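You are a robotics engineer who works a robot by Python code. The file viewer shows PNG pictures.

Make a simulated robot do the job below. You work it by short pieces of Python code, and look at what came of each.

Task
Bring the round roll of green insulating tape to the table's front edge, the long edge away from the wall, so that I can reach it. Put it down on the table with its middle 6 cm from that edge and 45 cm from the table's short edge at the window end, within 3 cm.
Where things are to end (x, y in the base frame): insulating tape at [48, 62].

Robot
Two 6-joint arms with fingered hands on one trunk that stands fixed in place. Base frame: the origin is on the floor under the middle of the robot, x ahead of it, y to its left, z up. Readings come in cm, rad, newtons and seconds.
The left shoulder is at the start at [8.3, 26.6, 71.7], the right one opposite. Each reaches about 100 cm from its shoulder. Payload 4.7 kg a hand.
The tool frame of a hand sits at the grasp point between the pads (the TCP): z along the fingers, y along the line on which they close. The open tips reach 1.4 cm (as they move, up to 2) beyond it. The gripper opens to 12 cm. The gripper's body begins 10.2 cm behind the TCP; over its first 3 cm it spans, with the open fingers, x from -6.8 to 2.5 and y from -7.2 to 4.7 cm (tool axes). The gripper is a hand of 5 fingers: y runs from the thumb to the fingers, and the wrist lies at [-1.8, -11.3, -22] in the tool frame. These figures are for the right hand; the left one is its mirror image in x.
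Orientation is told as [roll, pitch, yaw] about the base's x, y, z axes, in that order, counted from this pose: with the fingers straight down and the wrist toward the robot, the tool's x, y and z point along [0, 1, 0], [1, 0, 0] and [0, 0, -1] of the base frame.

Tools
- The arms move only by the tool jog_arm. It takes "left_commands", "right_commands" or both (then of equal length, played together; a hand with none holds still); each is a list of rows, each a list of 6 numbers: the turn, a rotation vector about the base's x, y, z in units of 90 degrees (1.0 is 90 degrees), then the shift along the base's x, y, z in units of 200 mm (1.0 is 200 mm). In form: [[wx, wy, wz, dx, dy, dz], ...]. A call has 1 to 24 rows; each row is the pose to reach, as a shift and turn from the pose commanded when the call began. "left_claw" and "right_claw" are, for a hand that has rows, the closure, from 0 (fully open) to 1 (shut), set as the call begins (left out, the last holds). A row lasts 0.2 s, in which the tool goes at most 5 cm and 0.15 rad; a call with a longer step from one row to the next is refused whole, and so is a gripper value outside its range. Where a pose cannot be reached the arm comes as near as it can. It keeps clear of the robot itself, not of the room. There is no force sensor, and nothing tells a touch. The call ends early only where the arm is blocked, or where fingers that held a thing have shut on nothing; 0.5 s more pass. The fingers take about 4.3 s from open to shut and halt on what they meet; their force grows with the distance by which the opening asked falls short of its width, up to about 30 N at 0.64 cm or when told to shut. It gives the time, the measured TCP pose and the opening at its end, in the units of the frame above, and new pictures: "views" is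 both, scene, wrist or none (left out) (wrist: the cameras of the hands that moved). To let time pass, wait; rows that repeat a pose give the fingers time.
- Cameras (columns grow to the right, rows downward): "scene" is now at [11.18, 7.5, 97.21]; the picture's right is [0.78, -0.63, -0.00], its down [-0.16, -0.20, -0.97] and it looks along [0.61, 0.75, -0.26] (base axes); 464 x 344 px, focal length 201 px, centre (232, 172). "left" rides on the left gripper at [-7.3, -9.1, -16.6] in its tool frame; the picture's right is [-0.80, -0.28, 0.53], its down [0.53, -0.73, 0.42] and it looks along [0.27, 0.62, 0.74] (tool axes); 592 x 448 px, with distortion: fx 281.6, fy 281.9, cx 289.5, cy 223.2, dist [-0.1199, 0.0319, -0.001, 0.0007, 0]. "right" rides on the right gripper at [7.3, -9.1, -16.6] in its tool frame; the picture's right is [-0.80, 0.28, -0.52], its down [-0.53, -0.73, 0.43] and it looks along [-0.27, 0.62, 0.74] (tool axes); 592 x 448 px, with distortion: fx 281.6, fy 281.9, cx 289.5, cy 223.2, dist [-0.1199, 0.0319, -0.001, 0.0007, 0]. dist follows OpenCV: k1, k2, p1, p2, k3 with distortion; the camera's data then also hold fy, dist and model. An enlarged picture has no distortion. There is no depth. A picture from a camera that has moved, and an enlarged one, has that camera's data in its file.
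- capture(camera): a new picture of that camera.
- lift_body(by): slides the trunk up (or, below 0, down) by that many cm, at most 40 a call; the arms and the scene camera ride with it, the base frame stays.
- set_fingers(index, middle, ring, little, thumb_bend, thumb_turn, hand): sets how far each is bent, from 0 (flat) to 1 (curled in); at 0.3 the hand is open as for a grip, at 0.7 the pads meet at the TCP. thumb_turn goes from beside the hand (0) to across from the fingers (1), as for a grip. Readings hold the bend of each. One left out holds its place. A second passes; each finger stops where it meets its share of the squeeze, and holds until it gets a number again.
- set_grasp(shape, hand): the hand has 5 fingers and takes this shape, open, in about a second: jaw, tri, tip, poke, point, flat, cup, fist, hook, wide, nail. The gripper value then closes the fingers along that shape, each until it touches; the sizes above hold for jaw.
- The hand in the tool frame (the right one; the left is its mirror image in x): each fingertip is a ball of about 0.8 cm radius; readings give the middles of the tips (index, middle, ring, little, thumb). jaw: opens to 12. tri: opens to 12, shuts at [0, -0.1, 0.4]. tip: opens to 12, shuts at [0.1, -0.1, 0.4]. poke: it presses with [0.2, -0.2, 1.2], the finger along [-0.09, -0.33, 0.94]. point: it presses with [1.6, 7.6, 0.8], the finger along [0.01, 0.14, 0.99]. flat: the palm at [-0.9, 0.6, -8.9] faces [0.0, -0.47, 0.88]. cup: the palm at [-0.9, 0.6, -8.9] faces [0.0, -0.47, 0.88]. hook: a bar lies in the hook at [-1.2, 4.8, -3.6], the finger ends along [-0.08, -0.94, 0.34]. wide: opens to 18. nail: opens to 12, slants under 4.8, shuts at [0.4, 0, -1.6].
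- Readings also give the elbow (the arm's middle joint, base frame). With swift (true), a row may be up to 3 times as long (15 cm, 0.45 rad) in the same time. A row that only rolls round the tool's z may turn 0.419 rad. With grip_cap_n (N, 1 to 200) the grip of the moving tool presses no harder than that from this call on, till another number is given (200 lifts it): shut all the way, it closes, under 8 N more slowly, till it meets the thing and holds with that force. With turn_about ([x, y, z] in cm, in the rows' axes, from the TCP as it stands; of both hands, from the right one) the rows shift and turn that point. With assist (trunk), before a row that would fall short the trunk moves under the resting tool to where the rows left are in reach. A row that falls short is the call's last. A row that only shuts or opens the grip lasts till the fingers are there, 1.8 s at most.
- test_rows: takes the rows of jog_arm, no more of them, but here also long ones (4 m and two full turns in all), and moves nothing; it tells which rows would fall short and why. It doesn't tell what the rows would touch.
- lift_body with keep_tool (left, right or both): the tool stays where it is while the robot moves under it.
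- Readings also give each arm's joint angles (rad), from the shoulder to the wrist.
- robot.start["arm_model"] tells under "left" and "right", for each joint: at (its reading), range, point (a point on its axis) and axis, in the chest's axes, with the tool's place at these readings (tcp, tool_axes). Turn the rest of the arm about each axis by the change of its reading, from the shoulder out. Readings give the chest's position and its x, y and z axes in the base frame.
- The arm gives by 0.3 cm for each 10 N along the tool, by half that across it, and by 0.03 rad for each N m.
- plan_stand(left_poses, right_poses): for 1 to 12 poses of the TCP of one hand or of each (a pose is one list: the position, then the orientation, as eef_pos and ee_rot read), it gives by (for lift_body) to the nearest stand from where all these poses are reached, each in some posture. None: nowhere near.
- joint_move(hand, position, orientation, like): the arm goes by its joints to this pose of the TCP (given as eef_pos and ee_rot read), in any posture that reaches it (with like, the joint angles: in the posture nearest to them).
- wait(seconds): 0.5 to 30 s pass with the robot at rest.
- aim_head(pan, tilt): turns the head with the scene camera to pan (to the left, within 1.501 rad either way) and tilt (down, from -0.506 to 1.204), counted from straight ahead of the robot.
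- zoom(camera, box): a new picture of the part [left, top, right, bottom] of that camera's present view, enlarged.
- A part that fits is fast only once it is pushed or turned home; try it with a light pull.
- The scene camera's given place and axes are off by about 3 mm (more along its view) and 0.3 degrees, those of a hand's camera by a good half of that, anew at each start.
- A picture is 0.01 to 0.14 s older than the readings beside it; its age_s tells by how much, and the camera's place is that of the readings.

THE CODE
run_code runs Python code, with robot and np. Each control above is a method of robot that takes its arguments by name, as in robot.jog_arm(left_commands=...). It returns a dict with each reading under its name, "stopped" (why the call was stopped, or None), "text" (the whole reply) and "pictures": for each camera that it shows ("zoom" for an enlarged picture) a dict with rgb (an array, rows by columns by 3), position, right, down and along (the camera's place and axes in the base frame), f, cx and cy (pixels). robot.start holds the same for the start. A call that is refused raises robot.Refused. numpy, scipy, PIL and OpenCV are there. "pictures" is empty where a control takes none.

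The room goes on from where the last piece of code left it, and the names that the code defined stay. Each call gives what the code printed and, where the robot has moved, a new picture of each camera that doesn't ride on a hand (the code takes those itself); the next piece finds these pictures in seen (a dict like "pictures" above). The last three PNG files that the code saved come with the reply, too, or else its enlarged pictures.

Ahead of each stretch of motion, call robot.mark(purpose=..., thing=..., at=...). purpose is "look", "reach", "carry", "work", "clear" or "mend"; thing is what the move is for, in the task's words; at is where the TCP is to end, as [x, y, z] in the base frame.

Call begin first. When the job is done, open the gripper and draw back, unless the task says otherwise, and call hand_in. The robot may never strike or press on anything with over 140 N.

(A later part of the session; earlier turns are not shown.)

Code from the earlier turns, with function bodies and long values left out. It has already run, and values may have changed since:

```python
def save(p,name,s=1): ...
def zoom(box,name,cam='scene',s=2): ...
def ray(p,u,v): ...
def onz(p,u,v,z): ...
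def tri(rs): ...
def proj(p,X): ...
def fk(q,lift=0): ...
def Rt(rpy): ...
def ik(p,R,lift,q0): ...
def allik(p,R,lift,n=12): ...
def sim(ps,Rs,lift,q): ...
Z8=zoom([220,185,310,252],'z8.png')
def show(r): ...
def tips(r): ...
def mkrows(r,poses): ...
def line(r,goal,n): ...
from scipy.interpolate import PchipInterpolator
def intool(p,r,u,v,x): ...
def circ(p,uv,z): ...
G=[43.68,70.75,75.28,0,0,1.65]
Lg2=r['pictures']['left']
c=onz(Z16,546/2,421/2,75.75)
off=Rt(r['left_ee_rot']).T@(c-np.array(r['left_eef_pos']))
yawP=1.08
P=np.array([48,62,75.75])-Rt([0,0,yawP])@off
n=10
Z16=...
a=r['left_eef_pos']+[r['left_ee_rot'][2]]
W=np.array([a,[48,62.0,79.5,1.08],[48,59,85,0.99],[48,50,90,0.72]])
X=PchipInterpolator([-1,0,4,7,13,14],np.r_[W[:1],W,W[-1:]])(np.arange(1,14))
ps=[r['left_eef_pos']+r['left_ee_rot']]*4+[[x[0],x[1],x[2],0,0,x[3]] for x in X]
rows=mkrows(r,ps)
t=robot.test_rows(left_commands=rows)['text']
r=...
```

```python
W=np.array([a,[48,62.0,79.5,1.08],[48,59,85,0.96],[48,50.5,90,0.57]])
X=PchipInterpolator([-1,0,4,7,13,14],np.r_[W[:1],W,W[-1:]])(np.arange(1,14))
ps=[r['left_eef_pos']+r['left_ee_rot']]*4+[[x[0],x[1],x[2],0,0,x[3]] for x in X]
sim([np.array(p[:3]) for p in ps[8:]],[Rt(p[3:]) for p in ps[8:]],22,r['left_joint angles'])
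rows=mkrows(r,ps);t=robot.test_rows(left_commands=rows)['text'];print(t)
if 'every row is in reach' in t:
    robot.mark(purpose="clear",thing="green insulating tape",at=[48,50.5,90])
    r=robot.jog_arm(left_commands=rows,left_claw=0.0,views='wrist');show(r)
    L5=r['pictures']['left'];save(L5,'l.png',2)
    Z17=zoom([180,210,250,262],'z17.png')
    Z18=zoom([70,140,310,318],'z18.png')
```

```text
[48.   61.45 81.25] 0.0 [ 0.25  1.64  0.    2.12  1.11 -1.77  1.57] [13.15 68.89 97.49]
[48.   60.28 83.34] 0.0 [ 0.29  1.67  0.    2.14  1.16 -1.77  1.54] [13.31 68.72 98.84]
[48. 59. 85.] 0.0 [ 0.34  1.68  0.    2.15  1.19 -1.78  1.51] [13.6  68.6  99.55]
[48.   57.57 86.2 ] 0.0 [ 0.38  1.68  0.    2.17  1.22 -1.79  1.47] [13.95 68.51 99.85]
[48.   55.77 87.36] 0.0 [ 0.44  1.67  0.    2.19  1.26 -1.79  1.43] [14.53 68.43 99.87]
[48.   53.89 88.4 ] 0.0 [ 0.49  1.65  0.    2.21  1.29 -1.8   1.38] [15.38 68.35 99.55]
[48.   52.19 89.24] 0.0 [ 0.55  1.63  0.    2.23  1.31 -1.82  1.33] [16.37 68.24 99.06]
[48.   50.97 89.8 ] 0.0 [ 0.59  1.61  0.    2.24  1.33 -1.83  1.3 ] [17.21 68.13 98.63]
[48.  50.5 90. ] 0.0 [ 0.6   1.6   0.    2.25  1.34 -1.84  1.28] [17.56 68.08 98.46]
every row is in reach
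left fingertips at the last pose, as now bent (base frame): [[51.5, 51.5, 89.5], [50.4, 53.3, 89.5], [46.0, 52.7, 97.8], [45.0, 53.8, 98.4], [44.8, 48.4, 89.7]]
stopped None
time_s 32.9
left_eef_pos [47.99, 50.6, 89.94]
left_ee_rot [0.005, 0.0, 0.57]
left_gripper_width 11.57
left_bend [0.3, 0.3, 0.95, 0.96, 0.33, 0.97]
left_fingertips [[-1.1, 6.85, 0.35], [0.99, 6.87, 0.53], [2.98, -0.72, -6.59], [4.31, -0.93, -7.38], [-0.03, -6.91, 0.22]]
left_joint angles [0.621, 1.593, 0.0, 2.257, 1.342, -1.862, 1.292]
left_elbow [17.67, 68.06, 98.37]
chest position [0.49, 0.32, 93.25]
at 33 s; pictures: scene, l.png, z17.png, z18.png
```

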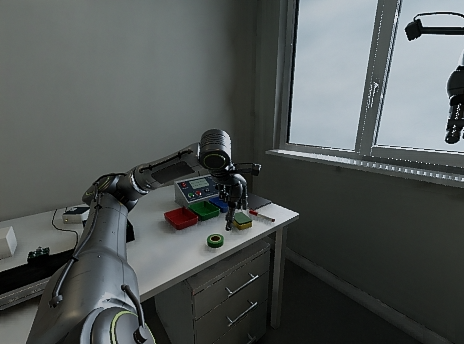

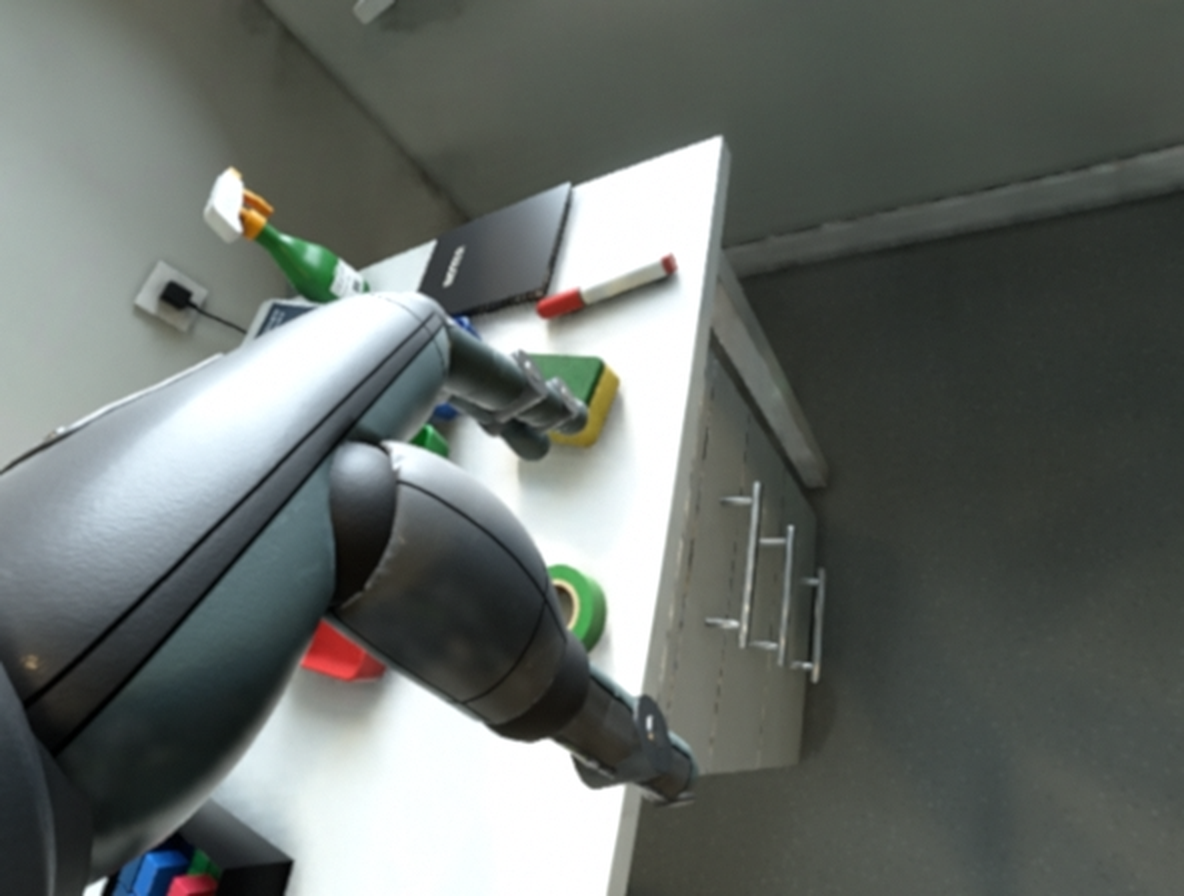

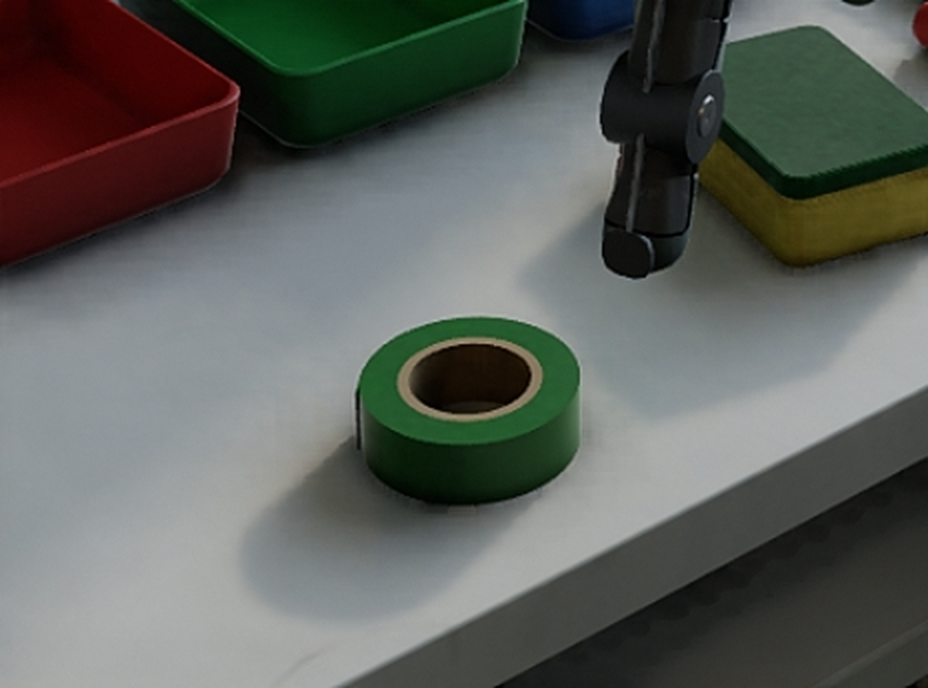

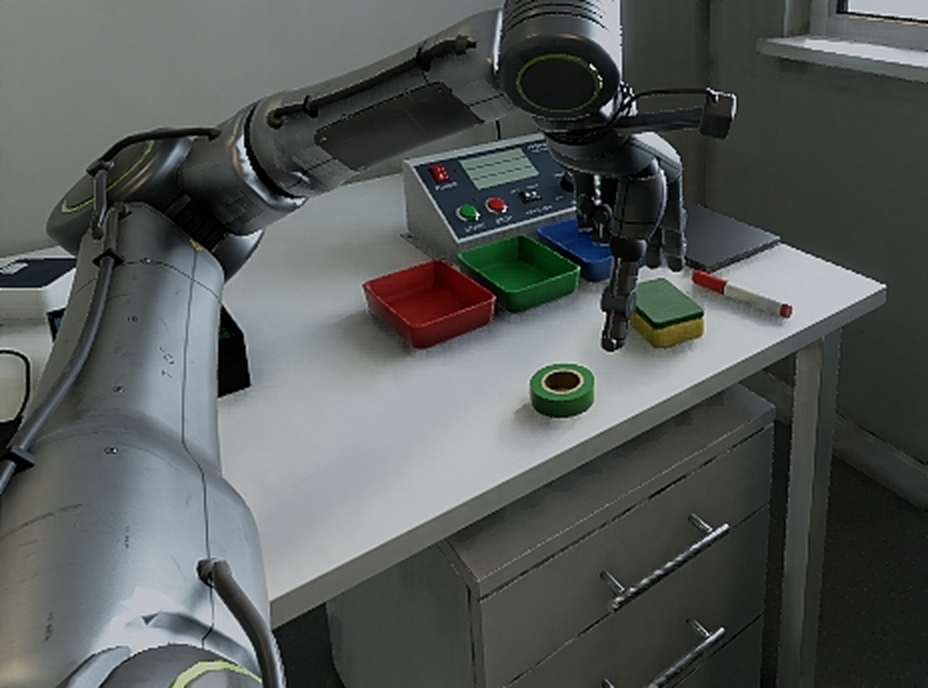

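```python
c=onz(Z17,470/2,379/2,75.75);e1=onz(Z17,335/2,688/2,73.85);e2=onz(Z17,928/2,385/2,73.85);k=onz(Z8,816/2,298/2,73.85)
print(c,e1,e2,k,'front',c[1]-(e1[1]+e2[1])/2,'short',k[0]-c[0])
```

```text
[47.8  62.55 75.75] [39.41 56.24 73.85] [59.61 56.27 73.85] [92.93 56.4  73.85] front 6.299347810024571 short 45.13065920670789
at 33 s; pictures: none, as the robot has not moved
```

Request:
hand_in()

```text
Handed in.
```

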